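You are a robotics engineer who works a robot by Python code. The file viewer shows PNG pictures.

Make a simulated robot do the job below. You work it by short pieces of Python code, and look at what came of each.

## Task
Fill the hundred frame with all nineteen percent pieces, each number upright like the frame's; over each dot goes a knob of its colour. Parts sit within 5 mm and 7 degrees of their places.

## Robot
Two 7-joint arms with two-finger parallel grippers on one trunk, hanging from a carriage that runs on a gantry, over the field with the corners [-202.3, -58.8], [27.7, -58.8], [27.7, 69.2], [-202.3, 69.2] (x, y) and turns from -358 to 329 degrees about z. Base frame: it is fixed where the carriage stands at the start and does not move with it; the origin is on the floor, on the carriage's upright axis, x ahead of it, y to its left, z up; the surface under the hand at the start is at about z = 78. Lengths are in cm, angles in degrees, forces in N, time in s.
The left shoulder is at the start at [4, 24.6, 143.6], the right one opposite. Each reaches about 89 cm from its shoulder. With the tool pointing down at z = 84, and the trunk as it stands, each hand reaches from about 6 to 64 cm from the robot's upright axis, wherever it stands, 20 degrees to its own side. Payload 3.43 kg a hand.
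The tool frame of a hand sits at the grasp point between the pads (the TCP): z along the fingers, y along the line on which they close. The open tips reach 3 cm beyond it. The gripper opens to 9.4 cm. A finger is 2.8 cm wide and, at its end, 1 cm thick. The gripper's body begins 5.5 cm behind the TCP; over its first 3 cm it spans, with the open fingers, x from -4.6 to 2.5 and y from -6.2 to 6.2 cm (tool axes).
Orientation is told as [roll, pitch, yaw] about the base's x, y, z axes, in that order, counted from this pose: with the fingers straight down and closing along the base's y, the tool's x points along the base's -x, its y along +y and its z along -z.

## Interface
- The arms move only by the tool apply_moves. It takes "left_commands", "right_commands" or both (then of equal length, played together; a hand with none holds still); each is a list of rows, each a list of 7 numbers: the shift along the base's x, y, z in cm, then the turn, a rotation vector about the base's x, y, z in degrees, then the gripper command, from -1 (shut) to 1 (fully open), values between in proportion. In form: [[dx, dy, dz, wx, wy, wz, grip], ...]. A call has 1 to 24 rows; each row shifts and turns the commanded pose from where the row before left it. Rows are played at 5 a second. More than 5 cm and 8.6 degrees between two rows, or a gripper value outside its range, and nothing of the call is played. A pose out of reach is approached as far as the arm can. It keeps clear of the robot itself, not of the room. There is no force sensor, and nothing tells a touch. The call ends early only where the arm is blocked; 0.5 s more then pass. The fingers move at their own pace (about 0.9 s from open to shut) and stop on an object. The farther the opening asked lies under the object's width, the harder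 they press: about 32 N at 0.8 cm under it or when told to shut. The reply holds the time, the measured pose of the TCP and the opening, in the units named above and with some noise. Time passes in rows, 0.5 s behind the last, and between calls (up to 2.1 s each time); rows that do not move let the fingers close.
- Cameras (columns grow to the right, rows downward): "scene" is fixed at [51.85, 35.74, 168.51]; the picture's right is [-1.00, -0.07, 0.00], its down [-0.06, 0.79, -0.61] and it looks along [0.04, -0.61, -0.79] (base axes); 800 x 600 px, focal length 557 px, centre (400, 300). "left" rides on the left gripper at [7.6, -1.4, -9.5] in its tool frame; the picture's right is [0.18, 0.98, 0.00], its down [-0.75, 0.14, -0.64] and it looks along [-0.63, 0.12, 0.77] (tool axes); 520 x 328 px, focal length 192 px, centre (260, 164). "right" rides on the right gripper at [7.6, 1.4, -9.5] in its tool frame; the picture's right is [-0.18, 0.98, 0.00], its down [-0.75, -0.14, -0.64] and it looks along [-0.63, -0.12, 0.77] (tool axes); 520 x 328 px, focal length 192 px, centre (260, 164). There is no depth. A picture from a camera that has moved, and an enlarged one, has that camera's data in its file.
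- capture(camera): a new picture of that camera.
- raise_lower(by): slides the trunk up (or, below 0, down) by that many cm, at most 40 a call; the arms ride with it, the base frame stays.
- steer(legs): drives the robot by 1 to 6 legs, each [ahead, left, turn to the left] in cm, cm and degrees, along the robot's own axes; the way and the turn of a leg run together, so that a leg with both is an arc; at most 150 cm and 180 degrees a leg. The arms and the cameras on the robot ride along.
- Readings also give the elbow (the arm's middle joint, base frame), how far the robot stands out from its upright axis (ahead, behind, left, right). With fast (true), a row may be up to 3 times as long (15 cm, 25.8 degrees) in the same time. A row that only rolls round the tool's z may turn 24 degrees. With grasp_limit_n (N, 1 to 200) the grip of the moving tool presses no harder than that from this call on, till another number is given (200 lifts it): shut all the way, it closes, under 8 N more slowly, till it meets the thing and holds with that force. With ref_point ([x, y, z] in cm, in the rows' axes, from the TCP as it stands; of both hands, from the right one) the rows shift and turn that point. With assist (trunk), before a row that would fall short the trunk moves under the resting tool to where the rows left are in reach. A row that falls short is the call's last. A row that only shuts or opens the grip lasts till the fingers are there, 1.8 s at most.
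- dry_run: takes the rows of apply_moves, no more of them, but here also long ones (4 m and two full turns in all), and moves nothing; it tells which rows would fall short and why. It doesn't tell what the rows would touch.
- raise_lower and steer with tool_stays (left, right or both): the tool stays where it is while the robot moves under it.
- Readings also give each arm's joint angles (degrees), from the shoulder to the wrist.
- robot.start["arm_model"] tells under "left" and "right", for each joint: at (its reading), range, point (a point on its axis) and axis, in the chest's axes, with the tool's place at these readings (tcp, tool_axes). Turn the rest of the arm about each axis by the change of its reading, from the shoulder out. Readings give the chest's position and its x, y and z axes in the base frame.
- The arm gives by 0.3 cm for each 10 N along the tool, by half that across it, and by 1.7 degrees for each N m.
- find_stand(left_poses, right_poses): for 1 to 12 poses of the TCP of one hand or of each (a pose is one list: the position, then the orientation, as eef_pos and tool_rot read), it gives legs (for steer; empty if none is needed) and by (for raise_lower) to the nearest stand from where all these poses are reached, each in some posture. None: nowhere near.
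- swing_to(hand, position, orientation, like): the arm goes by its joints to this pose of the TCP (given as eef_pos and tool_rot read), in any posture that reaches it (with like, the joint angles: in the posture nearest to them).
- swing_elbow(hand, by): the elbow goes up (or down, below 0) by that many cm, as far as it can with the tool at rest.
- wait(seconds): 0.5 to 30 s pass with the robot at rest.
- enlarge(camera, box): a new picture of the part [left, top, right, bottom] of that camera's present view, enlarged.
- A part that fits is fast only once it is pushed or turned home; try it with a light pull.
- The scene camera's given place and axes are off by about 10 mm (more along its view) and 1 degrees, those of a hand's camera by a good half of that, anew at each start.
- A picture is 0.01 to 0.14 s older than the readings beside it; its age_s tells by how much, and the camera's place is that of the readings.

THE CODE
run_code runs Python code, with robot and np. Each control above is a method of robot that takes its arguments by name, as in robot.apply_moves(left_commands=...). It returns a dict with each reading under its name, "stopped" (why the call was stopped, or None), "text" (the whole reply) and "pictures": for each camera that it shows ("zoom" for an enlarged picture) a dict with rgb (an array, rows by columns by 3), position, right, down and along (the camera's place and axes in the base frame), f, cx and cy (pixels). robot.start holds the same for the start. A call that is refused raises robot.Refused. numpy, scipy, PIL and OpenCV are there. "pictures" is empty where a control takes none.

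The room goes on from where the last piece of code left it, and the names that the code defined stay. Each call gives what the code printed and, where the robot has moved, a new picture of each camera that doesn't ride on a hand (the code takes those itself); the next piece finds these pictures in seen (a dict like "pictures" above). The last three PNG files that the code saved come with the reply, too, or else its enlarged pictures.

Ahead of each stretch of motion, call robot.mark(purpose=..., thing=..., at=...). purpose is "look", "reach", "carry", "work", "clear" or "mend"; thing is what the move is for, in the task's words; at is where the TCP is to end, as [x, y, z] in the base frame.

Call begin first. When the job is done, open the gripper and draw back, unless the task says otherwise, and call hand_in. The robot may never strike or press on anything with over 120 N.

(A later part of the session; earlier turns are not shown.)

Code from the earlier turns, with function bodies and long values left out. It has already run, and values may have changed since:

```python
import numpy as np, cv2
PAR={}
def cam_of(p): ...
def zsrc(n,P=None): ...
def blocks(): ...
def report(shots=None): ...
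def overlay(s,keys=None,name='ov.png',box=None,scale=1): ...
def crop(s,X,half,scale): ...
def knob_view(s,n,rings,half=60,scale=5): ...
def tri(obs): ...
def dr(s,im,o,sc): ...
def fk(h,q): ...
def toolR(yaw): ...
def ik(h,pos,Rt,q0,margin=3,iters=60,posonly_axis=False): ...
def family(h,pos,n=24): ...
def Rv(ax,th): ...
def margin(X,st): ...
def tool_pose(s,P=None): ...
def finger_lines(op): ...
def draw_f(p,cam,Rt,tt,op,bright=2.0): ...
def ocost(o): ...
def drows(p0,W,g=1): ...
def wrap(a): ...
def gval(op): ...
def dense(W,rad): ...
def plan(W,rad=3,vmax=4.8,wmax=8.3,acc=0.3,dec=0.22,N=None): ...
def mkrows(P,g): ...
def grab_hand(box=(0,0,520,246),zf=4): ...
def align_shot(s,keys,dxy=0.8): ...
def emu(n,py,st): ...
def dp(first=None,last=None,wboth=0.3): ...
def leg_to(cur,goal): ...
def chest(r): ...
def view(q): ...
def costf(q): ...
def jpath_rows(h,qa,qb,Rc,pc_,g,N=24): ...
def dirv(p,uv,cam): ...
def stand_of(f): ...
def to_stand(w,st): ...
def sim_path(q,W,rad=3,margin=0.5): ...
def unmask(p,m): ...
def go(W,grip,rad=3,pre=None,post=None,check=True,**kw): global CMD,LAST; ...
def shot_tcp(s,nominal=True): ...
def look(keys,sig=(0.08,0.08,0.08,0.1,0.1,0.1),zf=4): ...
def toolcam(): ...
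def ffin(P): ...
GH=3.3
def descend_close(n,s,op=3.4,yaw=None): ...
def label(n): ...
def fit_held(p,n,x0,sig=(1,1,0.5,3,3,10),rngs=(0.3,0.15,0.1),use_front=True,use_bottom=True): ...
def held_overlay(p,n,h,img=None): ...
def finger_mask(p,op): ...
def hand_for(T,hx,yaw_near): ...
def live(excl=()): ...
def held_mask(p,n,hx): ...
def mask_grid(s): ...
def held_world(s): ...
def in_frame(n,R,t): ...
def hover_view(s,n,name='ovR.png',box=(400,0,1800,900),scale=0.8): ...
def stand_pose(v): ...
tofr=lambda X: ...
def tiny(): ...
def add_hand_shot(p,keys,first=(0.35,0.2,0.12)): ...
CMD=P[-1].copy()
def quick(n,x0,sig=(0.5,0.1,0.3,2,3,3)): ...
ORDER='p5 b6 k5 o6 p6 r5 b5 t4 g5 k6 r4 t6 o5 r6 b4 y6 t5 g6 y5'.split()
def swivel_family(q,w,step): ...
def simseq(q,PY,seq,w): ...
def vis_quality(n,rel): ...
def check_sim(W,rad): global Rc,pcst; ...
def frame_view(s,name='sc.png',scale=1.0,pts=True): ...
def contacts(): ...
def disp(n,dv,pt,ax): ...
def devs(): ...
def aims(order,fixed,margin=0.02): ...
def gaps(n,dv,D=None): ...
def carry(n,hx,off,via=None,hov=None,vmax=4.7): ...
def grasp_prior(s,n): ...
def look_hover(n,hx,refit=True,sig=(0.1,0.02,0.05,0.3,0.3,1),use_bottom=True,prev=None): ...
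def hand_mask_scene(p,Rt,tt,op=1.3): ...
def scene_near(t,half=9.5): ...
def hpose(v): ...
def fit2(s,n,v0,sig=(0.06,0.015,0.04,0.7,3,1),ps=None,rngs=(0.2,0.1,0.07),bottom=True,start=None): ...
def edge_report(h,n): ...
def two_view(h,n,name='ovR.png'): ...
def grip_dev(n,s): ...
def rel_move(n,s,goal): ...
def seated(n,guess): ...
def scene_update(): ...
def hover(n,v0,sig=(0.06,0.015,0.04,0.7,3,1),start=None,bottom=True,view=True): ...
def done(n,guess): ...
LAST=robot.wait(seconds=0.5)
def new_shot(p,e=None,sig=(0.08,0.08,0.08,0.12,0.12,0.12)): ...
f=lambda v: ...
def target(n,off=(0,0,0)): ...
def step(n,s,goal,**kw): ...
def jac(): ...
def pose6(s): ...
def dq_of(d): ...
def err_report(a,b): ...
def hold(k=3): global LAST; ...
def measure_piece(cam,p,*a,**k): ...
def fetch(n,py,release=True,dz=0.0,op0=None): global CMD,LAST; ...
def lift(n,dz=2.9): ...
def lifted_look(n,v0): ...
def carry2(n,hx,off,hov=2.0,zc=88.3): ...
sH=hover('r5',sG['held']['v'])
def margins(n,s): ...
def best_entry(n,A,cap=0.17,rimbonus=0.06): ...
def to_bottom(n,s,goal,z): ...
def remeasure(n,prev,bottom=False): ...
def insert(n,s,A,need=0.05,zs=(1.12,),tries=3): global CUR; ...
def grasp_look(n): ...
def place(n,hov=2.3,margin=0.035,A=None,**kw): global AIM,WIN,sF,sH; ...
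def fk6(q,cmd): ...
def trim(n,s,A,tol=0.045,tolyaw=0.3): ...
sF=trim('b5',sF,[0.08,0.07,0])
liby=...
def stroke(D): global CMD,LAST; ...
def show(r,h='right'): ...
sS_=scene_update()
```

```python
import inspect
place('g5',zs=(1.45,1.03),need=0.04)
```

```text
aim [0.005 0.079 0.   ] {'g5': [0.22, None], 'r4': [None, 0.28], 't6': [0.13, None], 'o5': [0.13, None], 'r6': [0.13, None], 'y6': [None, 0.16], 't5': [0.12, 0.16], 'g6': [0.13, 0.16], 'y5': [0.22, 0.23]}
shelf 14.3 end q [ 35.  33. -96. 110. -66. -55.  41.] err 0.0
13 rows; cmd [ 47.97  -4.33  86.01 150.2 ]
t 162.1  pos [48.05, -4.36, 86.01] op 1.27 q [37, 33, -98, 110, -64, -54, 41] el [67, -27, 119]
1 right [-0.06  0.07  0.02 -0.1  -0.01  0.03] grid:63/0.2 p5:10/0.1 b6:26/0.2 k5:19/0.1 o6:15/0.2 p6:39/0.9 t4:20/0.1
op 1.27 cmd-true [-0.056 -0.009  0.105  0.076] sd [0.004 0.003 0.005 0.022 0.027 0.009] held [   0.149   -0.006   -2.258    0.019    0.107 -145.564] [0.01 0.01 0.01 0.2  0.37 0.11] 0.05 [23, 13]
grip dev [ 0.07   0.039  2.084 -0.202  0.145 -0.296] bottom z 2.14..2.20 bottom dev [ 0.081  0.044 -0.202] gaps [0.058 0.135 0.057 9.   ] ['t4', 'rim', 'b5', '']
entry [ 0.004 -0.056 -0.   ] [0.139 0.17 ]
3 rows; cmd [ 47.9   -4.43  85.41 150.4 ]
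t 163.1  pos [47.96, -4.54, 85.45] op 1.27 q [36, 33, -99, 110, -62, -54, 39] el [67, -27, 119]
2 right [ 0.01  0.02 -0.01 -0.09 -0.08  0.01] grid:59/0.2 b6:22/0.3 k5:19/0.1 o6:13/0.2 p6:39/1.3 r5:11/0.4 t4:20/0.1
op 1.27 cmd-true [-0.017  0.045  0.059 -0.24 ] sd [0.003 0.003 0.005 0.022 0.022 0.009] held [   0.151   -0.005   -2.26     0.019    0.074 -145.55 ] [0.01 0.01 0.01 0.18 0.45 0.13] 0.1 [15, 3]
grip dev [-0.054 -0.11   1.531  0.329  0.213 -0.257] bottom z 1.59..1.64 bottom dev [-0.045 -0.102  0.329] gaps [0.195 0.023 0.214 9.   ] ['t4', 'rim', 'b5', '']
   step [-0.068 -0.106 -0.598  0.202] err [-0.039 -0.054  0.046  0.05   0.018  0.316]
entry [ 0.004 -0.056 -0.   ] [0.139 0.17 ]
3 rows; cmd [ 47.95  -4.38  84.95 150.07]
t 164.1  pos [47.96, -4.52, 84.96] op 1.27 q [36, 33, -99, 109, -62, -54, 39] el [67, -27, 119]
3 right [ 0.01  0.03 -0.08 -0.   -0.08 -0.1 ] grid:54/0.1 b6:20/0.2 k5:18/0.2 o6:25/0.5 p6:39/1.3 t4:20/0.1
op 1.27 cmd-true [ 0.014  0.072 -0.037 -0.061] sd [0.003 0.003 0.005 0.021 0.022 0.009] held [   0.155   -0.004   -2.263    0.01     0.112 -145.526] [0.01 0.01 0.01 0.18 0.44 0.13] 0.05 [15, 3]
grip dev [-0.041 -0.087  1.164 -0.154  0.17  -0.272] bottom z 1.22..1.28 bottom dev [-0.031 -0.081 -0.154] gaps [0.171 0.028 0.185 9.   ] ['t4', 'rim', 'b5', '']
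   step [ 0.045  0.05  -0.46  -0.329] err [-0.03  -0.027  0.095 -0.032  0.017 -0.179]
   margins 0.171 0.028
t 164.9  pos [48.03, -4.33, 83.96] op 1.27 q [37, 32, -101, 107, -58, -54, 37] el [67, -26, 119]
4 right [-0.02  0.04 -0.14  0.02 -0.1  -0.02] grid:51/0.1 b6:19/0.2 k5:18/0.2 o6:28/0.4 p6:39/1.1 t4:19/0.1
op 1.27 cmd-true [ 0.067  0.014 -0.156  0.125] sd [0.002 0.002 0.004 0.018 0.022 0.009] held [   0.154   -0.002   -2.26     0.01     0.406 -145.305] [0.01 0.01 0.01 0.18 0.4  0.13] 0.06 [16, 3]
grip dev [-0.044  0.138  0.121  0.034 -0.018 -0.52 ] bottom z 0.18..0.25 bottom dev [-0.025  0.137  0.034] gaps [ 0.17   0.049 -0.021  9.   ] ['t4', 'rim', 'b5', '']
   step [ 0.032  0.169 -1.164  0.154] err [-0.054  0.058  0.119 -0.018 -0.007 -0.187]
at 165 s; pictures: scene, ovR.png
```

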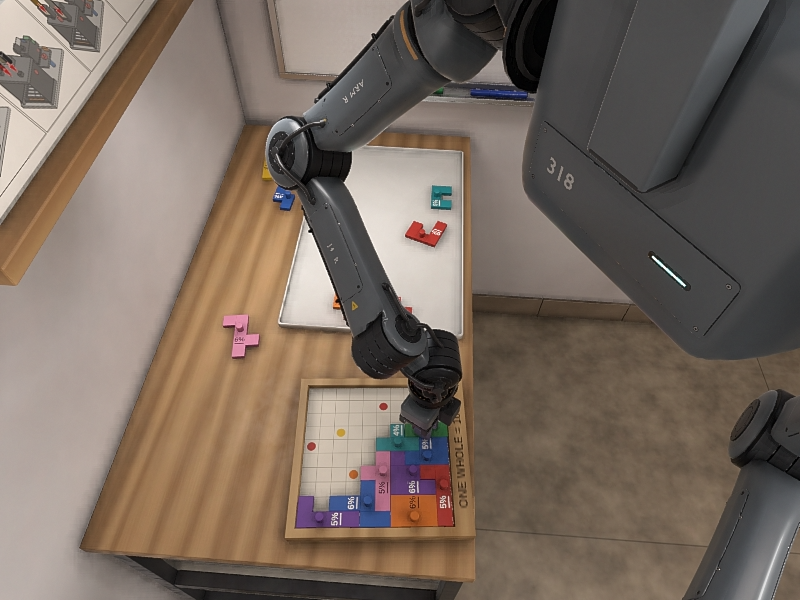

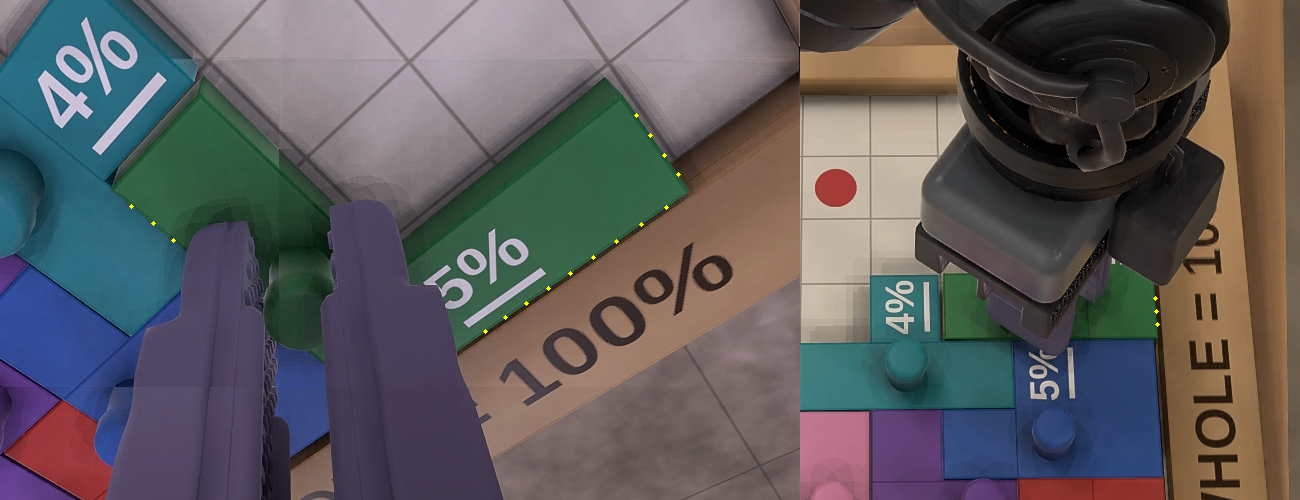

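```python
print(sF['bdev'])
done('g5',sF['bdev'])
fetch('k6',9,release='g5')
sS_=scene_update(); sG=grasp_look('k6')
frame_view(sS_,scale=0.6)
```

```text
[-0.02533033  0.13735706  0.03398829]
shelf 14.6 end q [ 33.  57. -70.  71. -51. -16. 117.] err 0.0
opened 2.95 1 21
cmd [ 84.33 -22.78  82.21   9.  ]
t 172.0  pos [84.41, -22.96, 82.42] op 1.29 q [32, 58, -70, 71, -51, -16, 117] el [69, -39, 127]
frame moved [ 0. -0.  0. -0.] | p5(0.040,0.056,0.20) b6(0.024,0.064,0.10) k5(0.064,0.126,-0.24) o6(0.073,0.059,-0.09) p6(0.063,0.062,-0.23) r5(0.100,0.029,-0.10) b5(0.103,0.062,-0.36) t4(0.057,0.116,0.26) g5(-0.047,0.122,0.09)
0 scene  grid:156/0.1 p5:24/0.1 b6:33/0.2 k5:44/0.4 o6:32/0.4 p6:33/0.4 r5:28/0.0 b5:22/0.3 t4:28/0.3 g5:23/0.0
op 1.29 pred [  0.04   0.15  -2.37 -90.48] held [  0.052  -0.014  -2.232  -0.062   0.059 -90.385] [0.02 0.01 0.01 0.17 0.2  0.18] 0.11 18 com [0.01 0.8 ]
at 172 s; pictures: scene, sc.png
```

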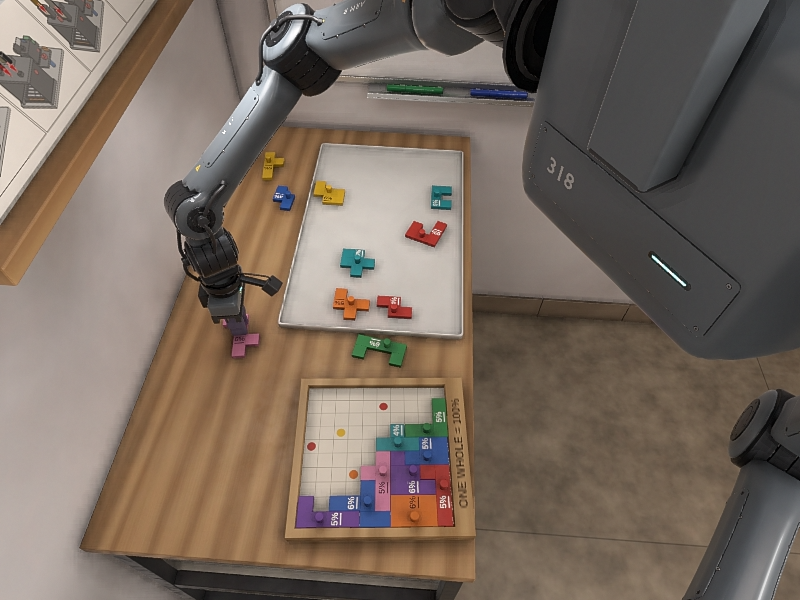

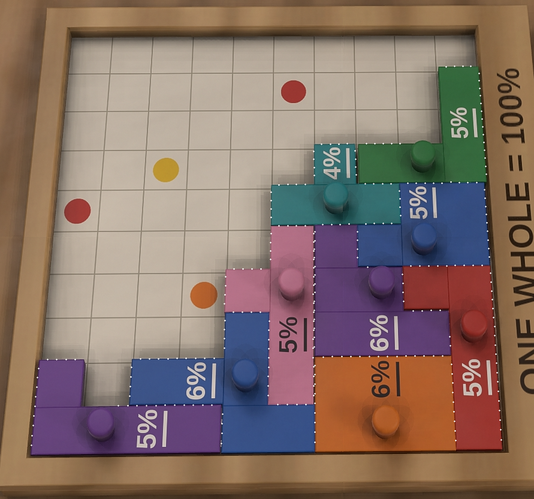

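```python
place('k6')
```

```text
aim [0.062 0.156 0.   ] {'r4': [None, 0.31], 't6': [0.13, None], 'o5': [0.13, None], 'r6': [0.13, None], 'y6': [None, 0.16], 't5': [0.13, 0.16], 'g6': [0.12, 0.16], 'y5': [0.22, 0.27]}
shelf 14.1 end q [ 32.  41. -88. 111. -63. -52.  84.] err 0.0
16 rows; cmd [52.97 -6.2  85.98 95.15]
t 175.6  pos [53.02, -6.43, 86.27] op 1.29 q [32, 41, -88, 111, -62, -53, 84] el [67, -32, 120]
1 right [ 0.01 -0.04 -0.05 -0.02  0.01 -0.01] grid:128/0.0 p6:16/0.3 b5:12/0.2 g5:20/0.1
op 1.29 cmd-true [ 0.037  0.205 -0.15   0.208] sd [0.004 0.003 0.005 0.02  0.024 0.011] held [  0.049  -0.017  -2.232  -0.048   0.057 -90.351] [0.01 0.01 0.01 0.12 0.41 0.06] 0.22 [35, 21]
grip dev [ 0.128 -0.095  2.33  -0.175  0.128 -0.323] bottom z 2.39..2.45 bottom dev [ 0.14  -0.091 -0.175] gaps [9.    0.151 0.274 9.   ] ['', 't4', 'g5', '']
entry [ 0.163  0.021 -0.   ] [0.17 0.17]
4 rows; cmd [52.99 -6.09 84.81 95.32]
t 176.7  pos [52.93, -6.28, 85.17] op 1.29 q [31, 41, -89, 109, -59, -52, 80] el [67, -32, 120]
2 right [ 0.13  0.07 -0.06  0.    0.04  0.07] grid:131/0.0 b5:13/0.2 g5:20/0.1
op 1.29 cmd-true [ 0.115  0.207 -0.195 -0.103] sd [0.003 0.003 0.004 0.018 0.02  0.011] held [  0.053  -0.014  -2.231  -0.068   0.007 -90.354] [0.02 0.01 0.01 0.13 0.51 0.09] 0.15 [18, 21]
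grip dev [ 0.069  0.028  1.205  0.308  0.225 -0.311] bottom z 1.26..1.33 bottom dev [0.08  0.036 0.308] gaps [9.    0.079 0.158 9.   ] ['', 't4', 't4', '']
   step [ 0.014  0.113 -1.171  0.175] err [-0.078 -0.002  0.045  0.046  0.037  0.311]
   margins 0.079 9
1 rows; cmd [52.99 -6.09 84.14 95.32]
t 177.4  pos [53.05, -6.28, 84.3] op 1.29 q [31, 41, -89, 108, -57, -52, 79] el [67, -32, 120]
3 right [-0.04 -0.   -0.05  0.03 -0.05  0.04] grid:127/0.0 b5:13/0.2 g5:21/0.1
op 1.29 cmd-true [ 0.017  0.151 -0.175 -0.095] sd [0.002 0.003 0.003 0.017 0.018 0.011] held [  0.05   -0.012  -2.225  -0.077   0.    -90.323] [0.02 0.01 0.01 0.13 0.51 0.09] 0.13 [18, 24]
grip dev [ 0.169  0.071  0.525  0.332  0.209 -0.312] bottom z 0.58..0.65 bottom dev [0.18  0.079 0.332] gaps [9.    0.178 0.113 9.   ] ['', 't4', 't4', '']
   step [ 0.     0.    -0.665  0.   ] err [ 0.098  0.056 -0.02  -0.024  0.006 -0.008]
3 rows; cmd [52.87 -6.01 83.61 94.99]
t 178.4  pos [52.99, -6.25, 83.9] op 1.29 q [30, 41, -89, 107, -56, -52, 78] el [66, -32, 120]
4 right [-0.1   0.04 -0.12 -0.04  0.06 -0.03] grid:117/0.0 b5:13/0.1 g5:20/0.1
op 1.29 cmd-true [-0.031  0.265 -0.187  0.14 ] sd [0.002 0.003 0.003 0.018 0.017 0.011] held [  0.054  -0.009  -2.221   0.103   0.099 -90.35 ] [0.02 0.01 0.01 0.13 0.52 0.09] 0.28 [17, 24]
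grip dev [ 0.097  0.041  0.017 -0.262  0.112 -0.15 ] bottom z 0.09..0.13 bottom dev [ 0.103  0.045 -0.262] gaps [9.    0.115 0.13  9.   ] ['', 't4', 'g5', '']
   step [-0.114  0.075 -0.525 -0.332] err [ 0.047 -0.114  0.012  0.002 -0.019 -0.235]
at 178 s; pictures: scene, ovR.png
```

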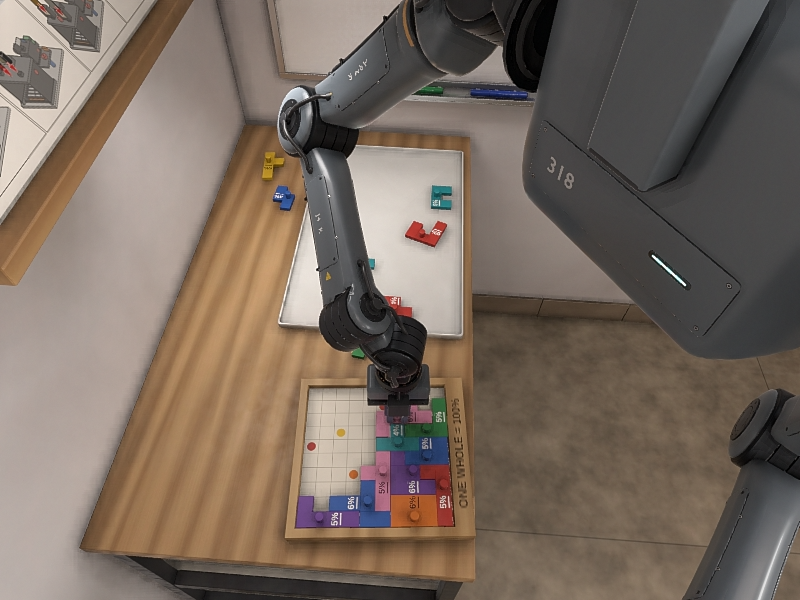

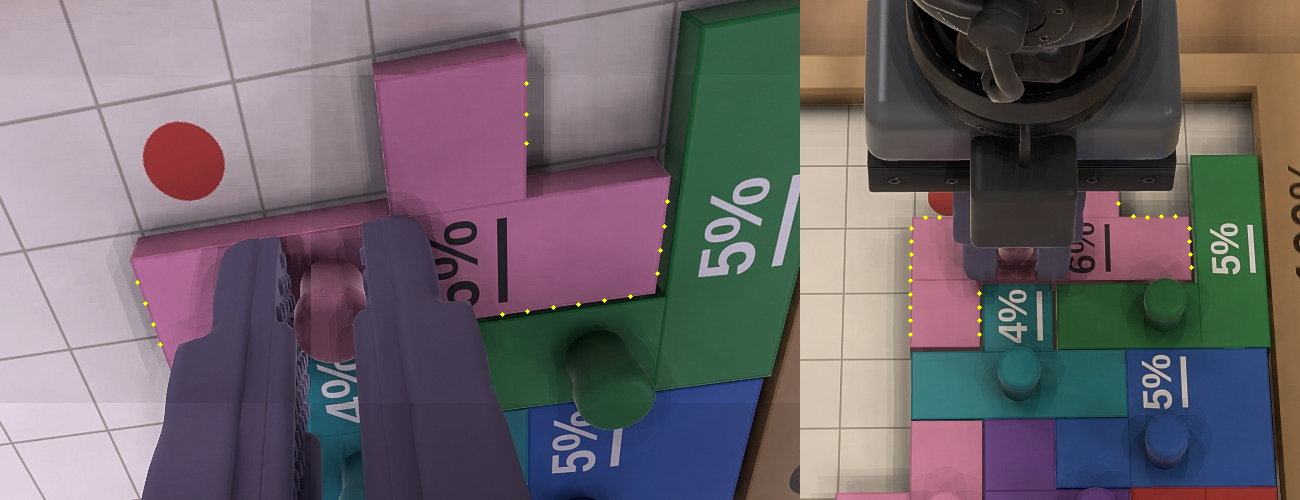

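```python
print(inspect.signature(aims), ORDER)
D=devs(); print({k:np.round(v,3) for k,v in D.items()})
for dv in (sF['bdev'],[0.06,0.14,0]):
    D2=dict(D); D2['k6']=np.array(dv)
    A_,W_=aims([o for o in ORDER if o!='k6'],D2,0.035)
    print(dv,{k:[None if w is None else float(w) for w in v] for k,v in W_.items() if v!=[None,None]})
    print({k:np.round(v,3).tolist() for k,v in A_.items()})
```

```text
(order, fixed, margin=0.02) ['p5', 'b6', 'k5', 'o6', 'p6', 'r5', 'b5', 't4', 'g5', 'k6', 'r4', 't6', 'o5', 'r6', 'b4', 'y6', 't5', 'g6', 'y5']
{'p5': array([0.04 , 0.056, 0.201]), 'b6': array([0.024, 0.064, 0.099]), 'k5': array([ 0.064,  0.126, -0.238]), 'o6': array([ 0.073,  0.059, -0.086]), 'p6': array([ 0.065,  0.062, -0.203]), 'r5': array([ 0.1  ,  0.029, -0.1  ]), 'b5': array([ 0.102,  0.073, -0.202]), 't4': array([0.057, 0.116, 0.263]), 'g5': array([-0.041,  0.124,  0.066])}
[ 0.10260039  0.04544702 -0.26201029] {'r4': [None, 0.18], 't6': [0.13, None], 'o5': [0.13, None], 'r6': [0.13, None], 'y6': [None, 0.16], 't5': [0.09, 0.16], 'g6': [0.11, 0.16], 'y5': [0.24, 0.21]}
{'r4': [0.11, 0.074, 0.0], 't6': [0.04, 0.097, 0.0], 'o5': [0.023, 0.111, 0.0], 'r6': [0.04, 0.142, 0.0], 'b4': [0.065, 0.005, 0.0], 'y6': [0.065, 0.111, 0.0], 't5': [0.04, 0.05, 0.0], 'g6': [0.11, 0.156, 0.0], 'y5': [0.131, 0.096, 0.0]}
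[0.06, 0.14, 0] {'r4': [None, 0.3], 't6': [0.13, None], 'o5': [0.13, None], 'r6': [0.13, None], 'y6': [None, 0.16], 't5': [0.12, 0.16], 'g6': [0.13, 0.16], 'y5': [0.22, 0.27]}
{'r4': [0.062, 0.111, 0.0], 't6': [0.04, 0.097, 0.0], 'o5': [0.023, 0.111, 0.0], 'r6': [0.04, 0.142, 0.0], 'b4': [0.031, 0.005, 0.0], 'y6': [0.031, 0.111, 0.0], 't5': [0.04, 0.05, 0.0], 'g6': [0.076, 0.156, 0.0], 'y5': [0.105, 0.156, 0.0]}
at 178 s; pictures: none, as the robot has not moved
```

```python
sF=trim('k6',sF,(0.04,0.16,0.0))
tiny()
```

```text
1 rows; cmd [52.81 -5.9  83.61 95.25]
t 178.8  pos [52.77, -6.04, 83.94] op 1.29 q [31, 40, -89, 107, -56, -52, 78] el [66, -32, 119]
5 right [ 0.02  0.07  0.05 -0.03 -0.   -0.06] grid:126/0.1 b5:12/0.3 g5:20/0.4
op 1.29 cmd-true [ 0.01   0.183 -0.181 -0.067] sd [0.002 0.003 0.003 0.017 0.017 0.011] held [  0.055  -0.005  -2.214   0.104   0.111 -90.256] [0.02 0.01 0.01 0.13 0.52 0.1 ] 0.12 [17, 21]
grip dev [ 0.003  0.245  0.018  0.301  0.072 -0.189] bottom z 0.09..0.13 bottom dev [0.01  0.248 0.301] gaps [ 9.     0.009 -0.054  9.   ] ['', 't4', 't4', '']
   step [-0.067  0.113  0.     0.262] err [-0.041  0.082 -0.005 -0.021 -0.04   0.207]
at 179 s; pictures: scene, tiny.png
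```

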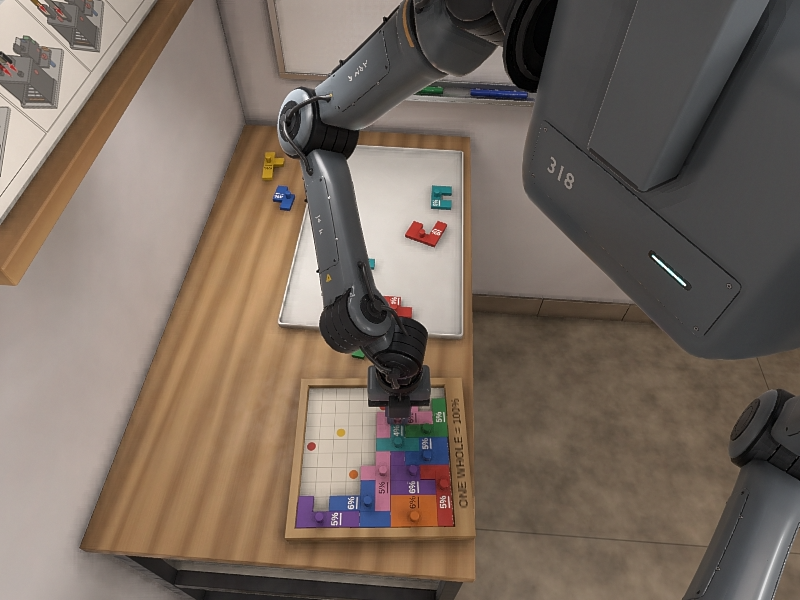

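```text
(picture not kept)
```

```python
done('k6',sF['bdev'])
fetch('r4',174,release='k6')
sS_=scene_update(); sG=grasp_look('r4')
frame_view(sS_,scale=0.6)
```

```text
shelf 14.0 end q [  31.   72. -114.  113.  -11.  -38.  -36.] err 0.0
opened 2.98 1 14
cmd [ 55.21 -29.28  82.71 174.  ]
t 184.6  pos [55.15, -29.51, 82.8] op 1.26 q [31, 72, -114, 113, -10, -38, -37] el [66, -47, 132]
frame moved [ 0.     0.     0.    -0.001] | p5(0.038,0.057,0.20) b6(0.023,0.067,0.08) k5(0.062,0.133,-0.24) o6(0.072,0.064,-0.09) p6(0.044,0.109,0.08) r5(0.093,0.043,-0.01) b5(0.082,0.099,0.16) t4(0.045,0.179,0.16) g5(-0.051,0.163,0.20) k6(0.005,0.241,0.28)
0 scene  grid:128/0.1 p5:24/0.1 b6:33/0.2 k5:39/0.3 o6:32/0.3 p6:34/0.4 r5:28/0.2 b5:22/0.0 t4:28/0.3 g5:23/0.0 k6:34/0.2
op 1.26 pred [  -0.02   -0.23   -2.18 -174.03] held [   0.002   -0.015   -2.086    0.039   -0.119 -173.502] [0.02 0.01 0.03 0.22 0.19 0.12] 0.22 18 com [-0.14  1.19]
at 185 s; pictures: scene, sc.png
```

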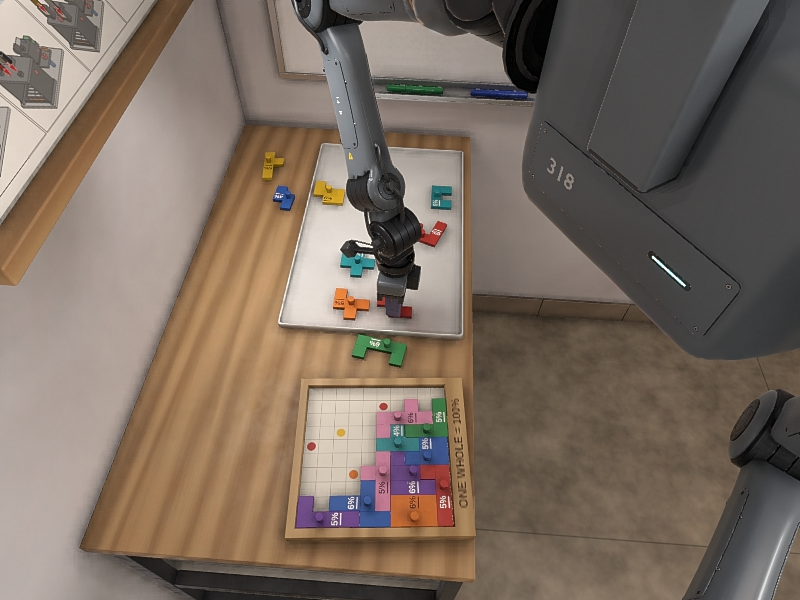

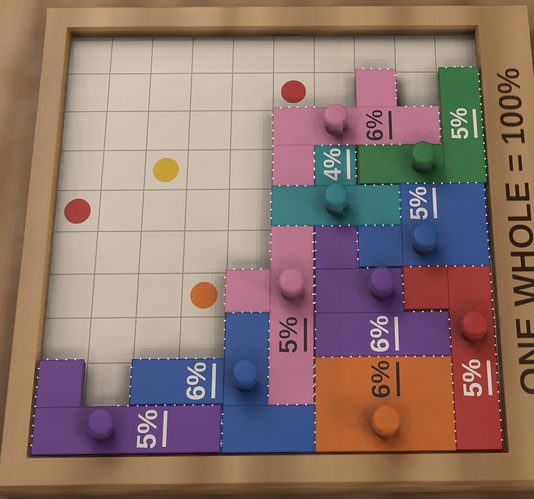

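```python
place('r4')
```

```text
aim [0.048 0.113 0.   ] {'r4': [None, 0.39], 't6': [0.13, None], 'o5': [0.13, None], 'r6': [0.13, None], 'y6': [None, 0.16], 't5': [0.13, 0.16], 'g6': [0.14, 0.16], 'y5': [0.17, 0.27]}
shelf 13.5 end q [  43.   45. -102.  112.  -54.  -46.    1.] err 0.0
10 rows; cmd [ 55.52  -8.27  85.83 178.26]
t 187.0  pos [55.45, -8.44, 86.01] op 1.25 q [43, 45, -101, 112, -54, -46, 1] el [71, -32, 124]
1 right [ 0.02  0.03 -0.08  0.    0.    0.04] grid:77/0.1 p5:10/0.1 b6:34/0.3 k5:17/0.1 p6:23/0.1 t4:12/0.1 g6:33/0.3
op 1.25 cmd-true [ 0.184  0.217 -0.077  0.202] sd [0.003 0.003 0.003 0.012 0.024 0.008] held [   0.02    -0.013   -2.087    0.109   -0.079 -173.445] [0.01 0.01 0.02 0.41 0.53 0.11] 0.15 [19, 10]
grip dev [-0.1   -0.004  2.255 -0.145 -0.021  0.125] bottom z 2.34..2.36 bottom dev [-0.104 -0.005 -0.145] gaps [ 9.    -0.049  0.311  0.061] ['', 'k6', 'k6', 'rim']
entry [ 0.112  0.113 -0.   ] [0.17 0.17]
4 rows; cmd [ 55.73  -8.13  84.7  178.41]
t 188.1  pos [55.59, -8.4, 84.85] op 1.25 q [42, 44, -102, 110, -52, -46, -2] el [70, -32, 123]
2 right [ 0.08  0.06 -0.08  0.04 -0.06 -0.07] grid:76/0.1 b6:28/0.2 k5:16/0.1 p6:20/0.0 t4:10/0.1 g6:40/0.3
op 1.25 cmd-true [ 0.185  0.226 -0.086 -0.11 ] sd [0.003 0.002 0.003 0.011 0.023 0.008] held [   0.024   -0.015   -2.083    0.134    0.156 -173.462] [0.01 0.01 0.02 0.24 0.35 0.11] 0.17 [15, 6]
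grip dev [ 0.112  0.106  1.144  0.295 -0.092 -0.111] bottom z 1.23..1.25 bottom dev [0.116 0.103 0.295] gaps [9.    0.179 0.229 0.172] ['', 'k6', 'k6', 'rim']
   step [ 0.206  0.136 -1.125  0.145] err [-0.001 -0.009  0.009 -0.02  -0.005  0.312]
   margins 0.179 0.172
t 189.0  pos [55.73, -8.43, 83.79] op 1.25 q [42, 44, -103, 108, -49, -45, -3] el [70, -32, 124]
3 right [-0.03 -0.04 -0.05 -0.04  0.    0.  ] grid:76/0.1 b6:24/0.2 k5:15/0.1 p6:17/0.1 t4:10/0.1 g6:35/0.3
op 1.25 cmd-true [-0.033  0.219 -0.166  0.05 ] sd [0.002 0.002 0.002 0.01  0.02  0.008] held [   0.032   -0.016   -2.079    0.136    0.057 -173.469] [0.01 0.01 0.02 0.24 0.35 0.11] 0.13 [15, 6]
grip dev [ 0.259  0.107  0.083 -0.168 -0.04  -0.009] bottom z 0.17..0.18 bottom dev [ 0.259  0.105 -0.168] gaps [9.    0.313 0.199 0.17 ] ['', 'k6', 'k6', 'rim']
   step [-0.064  0.002 -1.144 -0.295] err [ 0.218  0.007  0.08   0.043  0.007 -0.16 ]
at 189 s; pictures: scene, ovR.png
```

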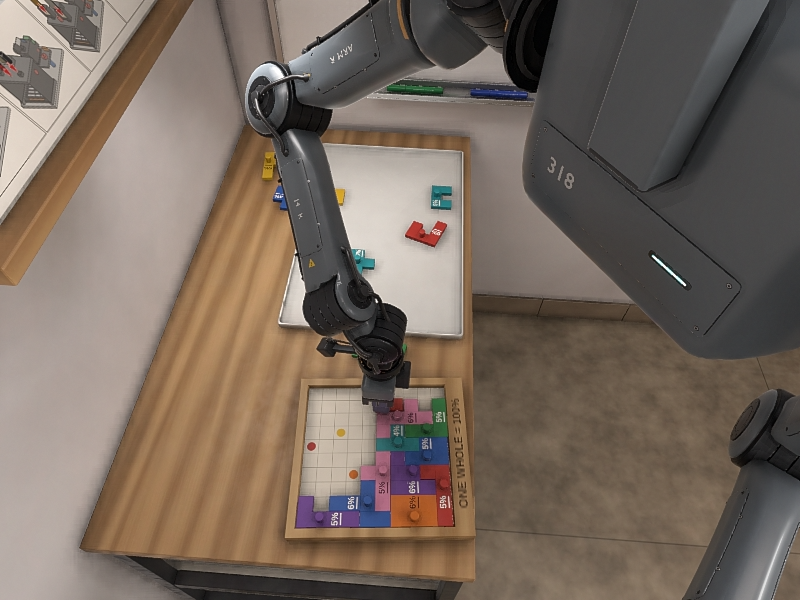

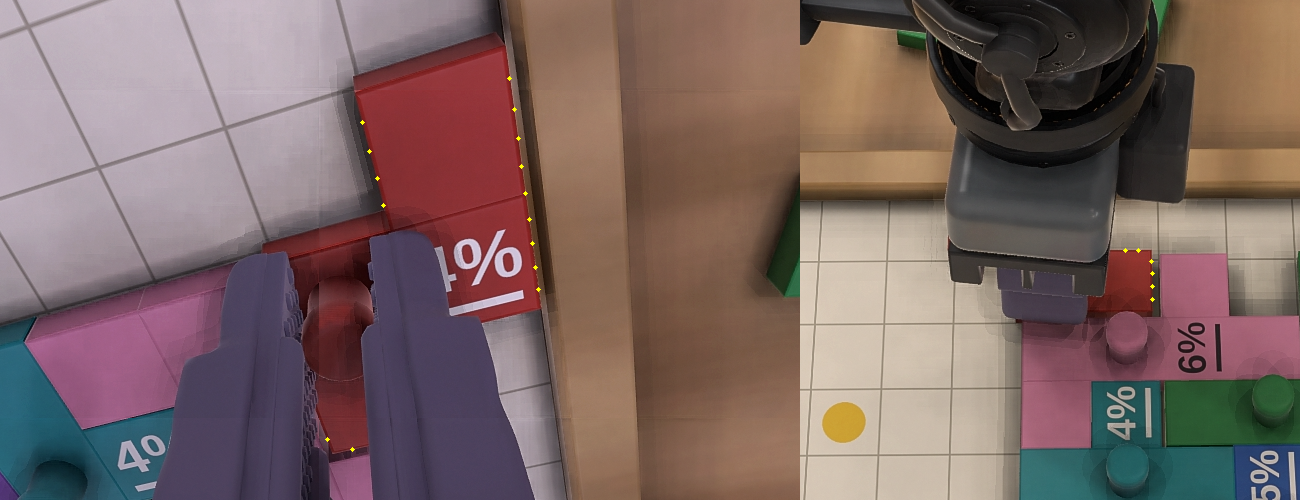

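```python
sF=trim('r4',sF,(0.04,0.13,0.0))
tiny()
```

```text
1 rows; cmd [ 55.44  -8.13  83.5  178.28]
t 189.6  pos [55.39, -8.43, 83.75] op 1.25 q [42, 43, -103, 108, -49, -45, -3] el [70, -31, 124]
4 right [ 0.03 -0.07 -0.04 -0.05 -0.08 -0.05] grid:72/0.1 b6:23/0.1 k5:16/0.1 p6:18/0.0 t4:10/0.1 k6:10/0.3 g6:32/0.3
op 1.25 cmd-true [ 0.075  0.177 -0.223  0.192] sd [0.002 0.002 0.003 0.01  0.02  0.008] held [   0.031   -0.014   -2.079    0.139    0.274 -173.409] [0.01 0.01 0.02 0.23 0.35 0.11] 0.19 [16, 6]
grip dev [-0.062  0.178  0.078 -0.081 -0.058 -0.275] bottom z 0.15..0.19 bottom dev [-0.052  0.176 -0.081] gaps [9.    0.01  0.129 0.246] ['', 'k6', 'k6', 'rim']
   step [-0.22   0.005 -0.063  0.168] err [-0.108  0.042  0.058  0.013 -0.05  -0.141]
at 190 s; pictures: scene, tiny.png
```

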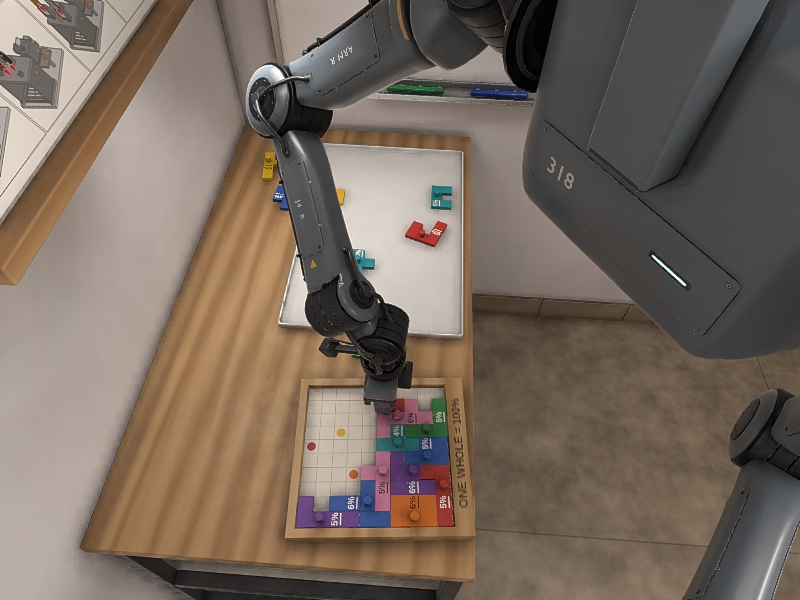

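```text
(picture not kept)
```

```python
D=devs(); print({k:np.round(v,3) for k,v in D.items()})
for dv in (sF['bdev'],[0.0,0.09,0]):
    D2=dict(D); D2['r4']=np.array(dv)
    A_,W_=aims(ORDER,D2,0.035)
    print(dv,{k:[None if w is None else float(w) for w in v] for k,v in W_.items() if v!=[None,None]})
    print({k:np.round(v,3).tolist() for k,v in A_.items()})
```

```text
{'p5': array([0.031, 0.058, 0.223]), 'b6': array([ 0.017,  0.062, -0.03 ]), 'k5': array([ 0.059,  0.131, -0.151]), 'o6': array([ 0.072,  0.064, -0.09 ]), 'p6': array([0.054, 0.111, 0.143]), 'r5': array([ 0.093,  0.043, -0.012]), 'b5': array([0.082, 0.099, 0.158]), 't4': array([0.044, 0.18 , 0.102]), 'g5': array([-0.051,  0.163,  0.199]), 'k6': array([0.003, 0.235, 0.218])}
[-0.05242914  0.17588842 -0.08119639] {'t6': [0.14, None], 'o5': [0.14, None], 'r6': [0.14, None], 'y6': [None, 0.16], 't5': [0.13, 0.16], 'g6': [0.14, 0.09], 'y5': [0.1, 0.31]}
{'t6': [0.04, 0.098, 0.0], 'o5': [0.017, 0.105, 0.0], 'r6': [0.04, 0.143, 0.0], 'b4': [0.025, 0.005, 0.0], 'y6': [0.025, 0.174, 0.0], 't5': [0.04, 0.05, 0.0], 'g6': [0.07, 0.15, 0.0], 'y5': [-0.012, 0.196, 0.0]}
[0.0, 0.09, 0] {'t6': [0.14, None], 'o5': [0.14, None], 'r6': [0.14, None], 'y6': [None, 0.16], 't5': [0.13, 0.16], 'g6': [0.14, 0.16], 'y5': [0.16, 0.24]}
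{'t6': [0.04, 0.098, 0.0], 'o5': [0.017, 0.105, 0.0], 'r6': [0.04, 0.135, 0.0], 'b4': [0.025, 0.005, 0.0], 'y6': [0.025, 0.09, 0.0], 't5': [0.04, 0.05, 0.0], 'g6': [0.07, 0.135, 0.0], 'y5': [0.045, 0.135, 0.0]}
at 190 s; pictures: none, as the robot has not moved
```

```python
sF=trim('r4',sF,(0.01,0.08,0.0))
tiny()
```

```text
1 rows; cmd [ 55.52  -8.22  83.44 178.36]
t 190.1  pos [55.54, -8.36, 83.76] op 1.25 q [42, 44, -103, 108, -49, -45, -3] el [70, -31, 123]
5 right [-0.    0.   -0.03 -0.03 -0.02  0.01] grid:73/0.1 b6:23/0.2 k5:15/0.1 p6:17/0.0 t4:10/0.1 k6:10/0.3 g6:35/0.3
op 1.25 cmd-true [ 0.073  0.1   -0.263  0.28 ] sd [0.002 0.002 0.002 0.01  0.02  0.008] held [   0.04    -0.012   -2.08     0.062    0.318 -173.431] [0.01 0.01 0.02 0.23 0.35 0.11] 0.24 [16, 6]
grip dev [ 0.008  0.156  0.058 -0.111  0.01  -0.298] bottom z 0.13..0.17 bottom dev [ 0.019  0.157 -0.111] gaps [9.    0.085 0.144 0.225] ['', 'k6', 'k6', 'rim']
   step [ 0.08  -0.092 -0.058  0.081] err [ 0.002  0.077  0.04  -0.006  0.028 -0.088]
at 190 s; pictures: scene, tiny.png
```

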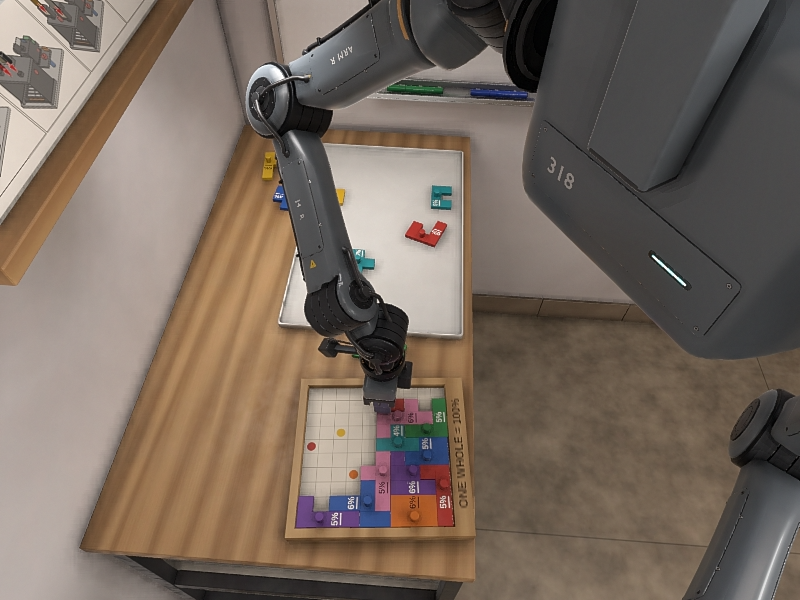

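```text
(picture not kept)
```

```python
sF=trim('r4',sF,(0.02,0.075,0.0))
tiny()
```

```text
1 rows; cmd [ 55.54  -8.3   83.4  178.47]
t 190.6  pos [55.54, -8.29, 83.72] op 1.25 q [42, 44, -104, 108, -49, -45, -4] el [70, -31, 123]
6 right [ 0.08  0.02 -0.14 -0.05 -0.08 -0.1 ] grid:72/0.1 b6:23/0.1 k5:15/0.1 p6:18/0.1 t4:11/0.1 g6:37/0.3
op 1.25 cmd-true [ 0.061  0.079 -0.253 -0.157] sd [0.002 0.002 0.002 0.01  0.021 0.008] held [   0.04    -0.013   -2.068    0.133    0.555 -173.601] [0.01 0.01 0.02 0.24 0.35 0.11] 0.18 [15, 6]
grip dev [ 0.033  0.098  0.022  0.267 -0.026 -0.522] bottom z 0.08..0.15 bottom dev [0.052 0.097 0.267] gaps [9.    0.123 0.221 0.167] ['', 'k6', 'k6', 'rim']
   step [ 0.018 -0.08  -0.038  0.111] err [ 0.011  0.021 -0.01   0.06   0.01   0.437]
at 191 s; pictures: scene, tiny.png
```

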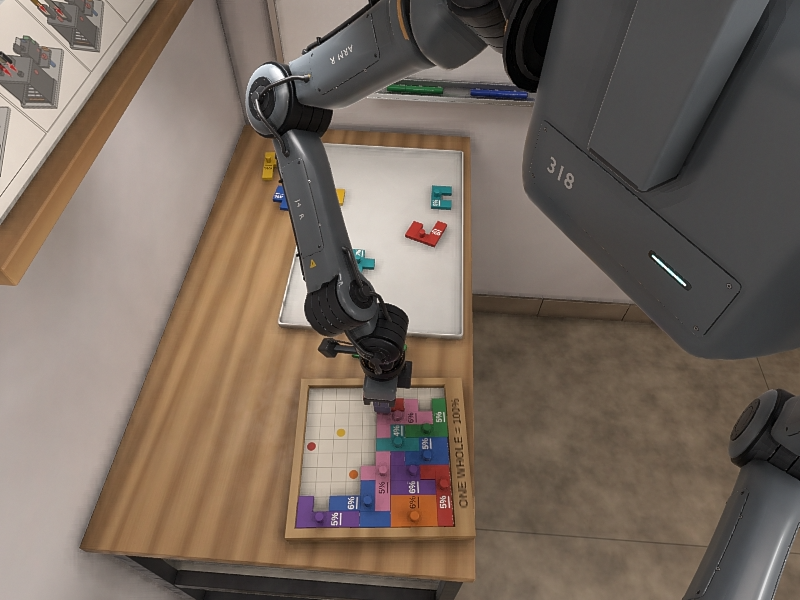

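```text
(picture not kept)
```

```python
def precheck(n,py):
    x=PAR[('src',n)]; T=target(n)
    psi=py+wrap(T[-1]-x[2])
    W=[np.r_[CMD[:2],87.4,CMD[3]],np.r_[x[:2],87,py],np.r_[x[:2],zsrc(n)+GH,py],np.r_[x[:2],87,py],np.r_[T[:2],87,psi],np.r_[T[:2],83.7,psi]]
    d,o=check_sim(W,[(2,2)]*5)
    d1,o1=check_sim(W[:3],[(2,2)]*2)
    print(n,'pick',py,'psi',round(psi,1),'shelf',round(d,1),'q pick',np.round(o1[-1,4:11]),'q place',np.round(o[-1,4:11]),'err',round(o[:,14].max(),2))
print(target('t6'),PAR[('src','t6')])
print([j['range'] for j in robot.start['arm_model']['right']['joints']] if 'joints' in robot.start['arm_model']['right'] else robot.start['arm_model']['right'].keys())
for py in (45,60,225): precheck('t6',py)
```

```text
[63.78556964  6.68757719 80.41414933  4.76032993] [ 63.78041644 -41.34633481  -0.04233502]
dict_keys(['at', 'range', 'point', 'axis', 'slides', 'tcp', 'tool_axes'])
t6 pick 45 psi 49.8 shelf 13.4 q pick [  22.   83. -102.  100.  -10.  -16.   83.] q place [ 45.  24. -87.  81. -64. -37. 121.] err 0.01
t6 pick 60 psi 64.8 shelf 13.3 q pick [  23.   83. -104.  100.  -10.  -16.   68.] q place [ 46.  24. -89.  81. -63. -36. 106.] err 0.02
t6 pick 225 psi 229.8 shelf 11.3 q pick [  39.   82. -122.  100.   -8.  -16.  -95.] q place [  54.   23. -102.   82.  -58.  -29.  -51.] err 0.02
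at 191 s; pictures: none, as the robot has not moved
```

```python
done('r4',sF['bdev'])
fetch('t6',47,release='r4',op0=2.1)
sS_=scene_update(); sG=grasp_look('t6')
frame_view(sS_,scale=0.6)
```

```text
shelf 13.7 end q [  22.   83. -103.  100.  -10.  -16.   81.] err 0.0
opened 2.07 1 20
cmd [ 63.81 -41.38  82.71  47.  ]
t 197.5  pos [63.78, -41.47, 83.09] op 1.29 q [18, 84, -98, 100, -11, -16, 81] el [64, -50, 137]
frame moved [ 0.    -0.     0.     0.001] | p5(0.038,0.057,0.20) b6(0.023,0.067,0.08) k5(0.064,0.132,-0.21) o6(0.073,0.064,-0.09) p6(0.044,0.109,0.09) r5(0.093,0.043,-0.01) b5(0.082,0.099,0.16) t4(0.043,0.173,0.08) g5(-0.053,0.166,0.22) k6(-0.022,0.226,0.04) r4(0.054,0.091,0.23)
0 scene  grid:113/0.0 p5:24/0.1 b6:33/0.2 k5:39/0.4 o6:32/0.3 p6:34/0.4 r5:28/0.2 b5:22/0.1 t4:28/0.3 g5:23/0.0 k6:34/0.3 r4:25/0.2
op 1.29 pred [  0.13  -0.    -2.47 -46.78] held [  0.238  -0.014  -2.427  -0.111  -0.045 -46.804] [0.04 0.01 0.05 0.24 0.2  0.24] 0.06 7 com [-0.02 -0.57]
at 198 s; pictures: scene, sc.png
```

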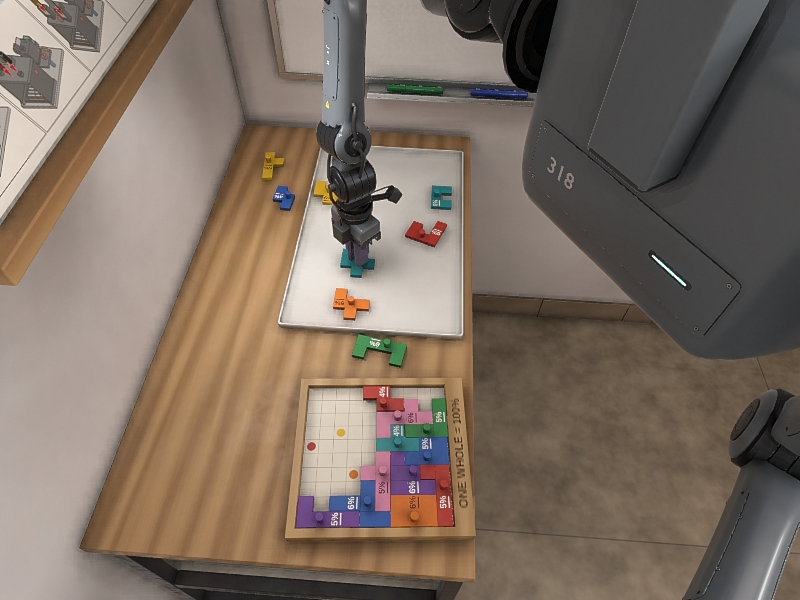

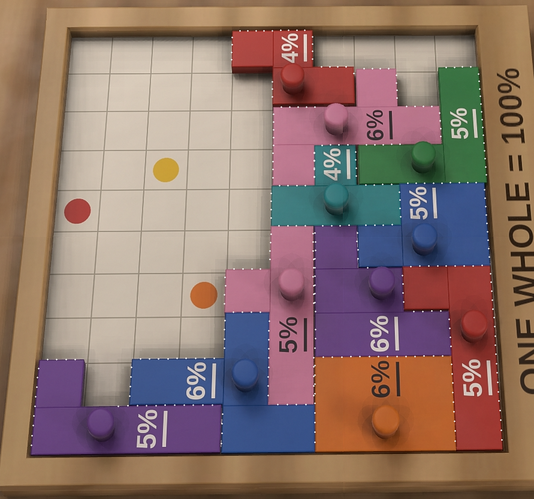

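```python
place('t6',zs=(1.45,1.03),need=0.04)
```

```text
aim [0.04  0.098 0.   ] {'t6': [0.13, None], 'o5': [0.13, None], 'r6': [0.13, None], 'y6': [None, 0.16], 't5': [0.13, 0.16], 'g6': [0.13, 0.16], 'y5': [0.13, 0.23]}
shelf 13.4 end q [ 45.  26. -83.  85. -69. -38. 122.] err 0.0
16 rows; cmd [63.66  6.56 86.17 51.64]
t 201.1  pos [63.74, 6.37, 86.25] op 1.28 q [47, 26, -87, 86, -68, -36, 124] el [70, -20, 122]
1 right [ 0.17 -0.1   0.04 -0.05 -0.08 -0.03] grid:52/0.1 p5:16/0.1 b6:38/0.2 k5:17/0.3
op 1.28 cmd-true [ 0.049  0.178 -0.115  0.066] sd [0.007 0.005 0.006 0.038 0.057 0.015] held [  0.218  -0.017  -2.453   3.719   1.735 -47.217] [0.01 0.01 0.01 0.26 0.62 0.14] 0.5 [15, 15]
grip dev [-0.027 -0.153  2.27  -0.37   1.093  3.756] bottom z 2.07..2.62 bottom dev [-0.161 -0.113 -0.37 ] gaps [ 0.228 -0.097  0.235  9.   ] ['rim', 'b6', 'b6', '']
Traceback (most recent call last):
  File "code107", line 1, in <module>
    place('t6',zs=(1.45,1.03),need=0.04)
    ~~~~~^^^^^^^^^^^^^^^^^^^^^^^^^^^^^^^
  File "code88", line 9, in place
    assert h['res']<0.45 and abs(h['v'][4])<2.0 and abs(h['v'][3])<1.5,'check the fit'
           ^^^^^^^^^^^^^^^^^^^^^^^^^^^^^^^^^^^^^^^^^^^^^^^^^^^^^^^^^^^
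AssertionError: check the fit
at 201 s; pictures: scene, ovR.png
```

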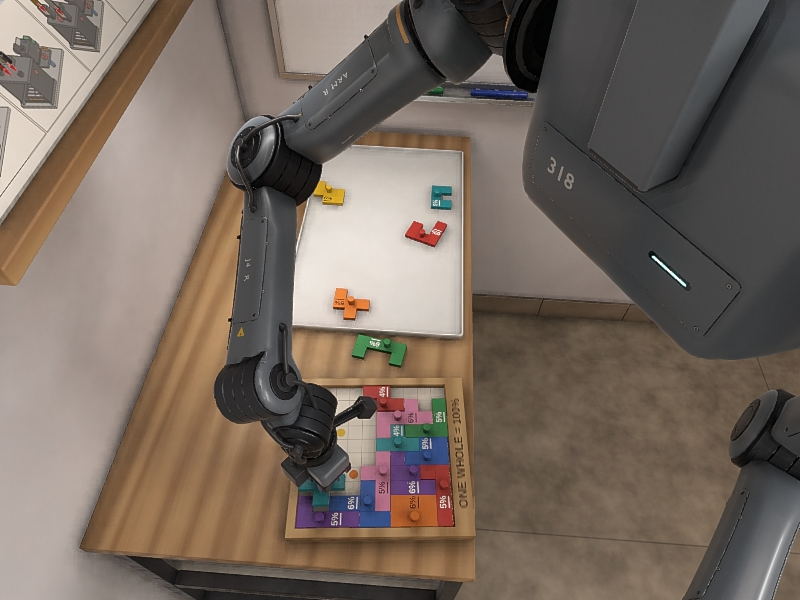

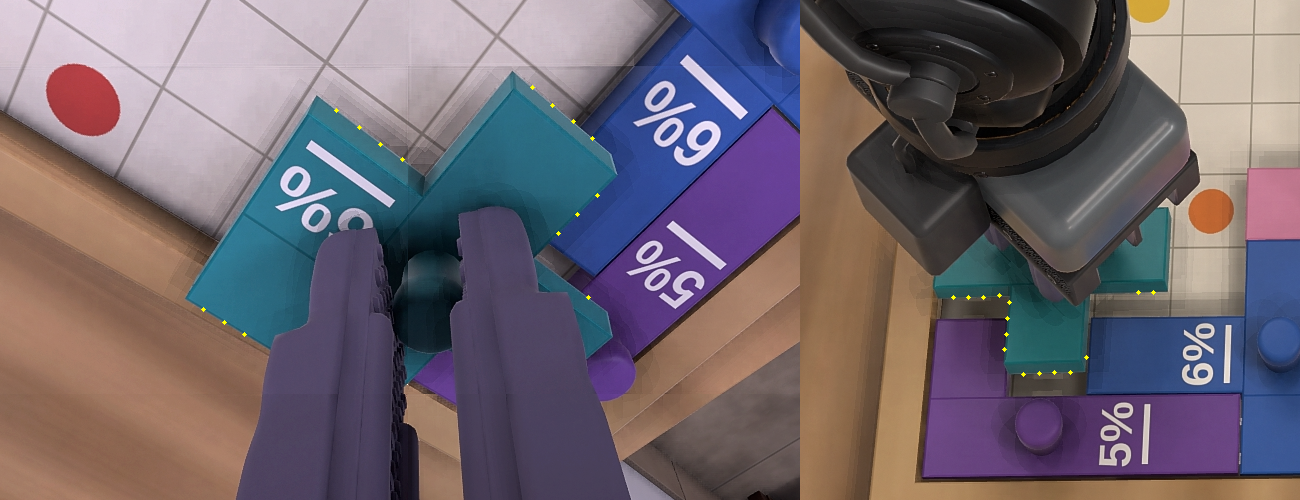

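```python
v=sH['held']['v'].copy()
h=fit2(sH,'t6',v,sig=(0.15,0.08,0.15,4,4,2),ps=sH['ps'],rngs=(0.25,0.12,0.08,0.06))
print(np.round(h['v'],3),np.round(h['sd'],2),h['res']); edge_report(h,'t6'); two_view(h,'t6')
from PIL import Image
z=robot.enlarge(camera='right',box=[180,90,380,260])['pictures']['zoom']['rgb']; Image.fromarray(z).save('z1.png'); print(z.shape)
```

```text
[  0.196  -0.032  -2.433   4.446   0.685 -46.939] [0.01 0.01 0.01 0.27 0.63 0.14] 0.28021721370995484
    right (-1,0|0.5|b)5:0.003 (-1,0|1.5|b)4:-0.009 (0,1|0.5|t)3:-0.001 (1,0|1.5|t)3:0.001
    scene (-1,0|0.5|b)2:-0.002 (0,1|0.5|b)6:-0.005 (0,1|1.5|b)4:0.006 (1,0|0.5|t)4:-0.011
(328, 520, 3)
at 201 s; pictures: ovR.png, z1.png
```

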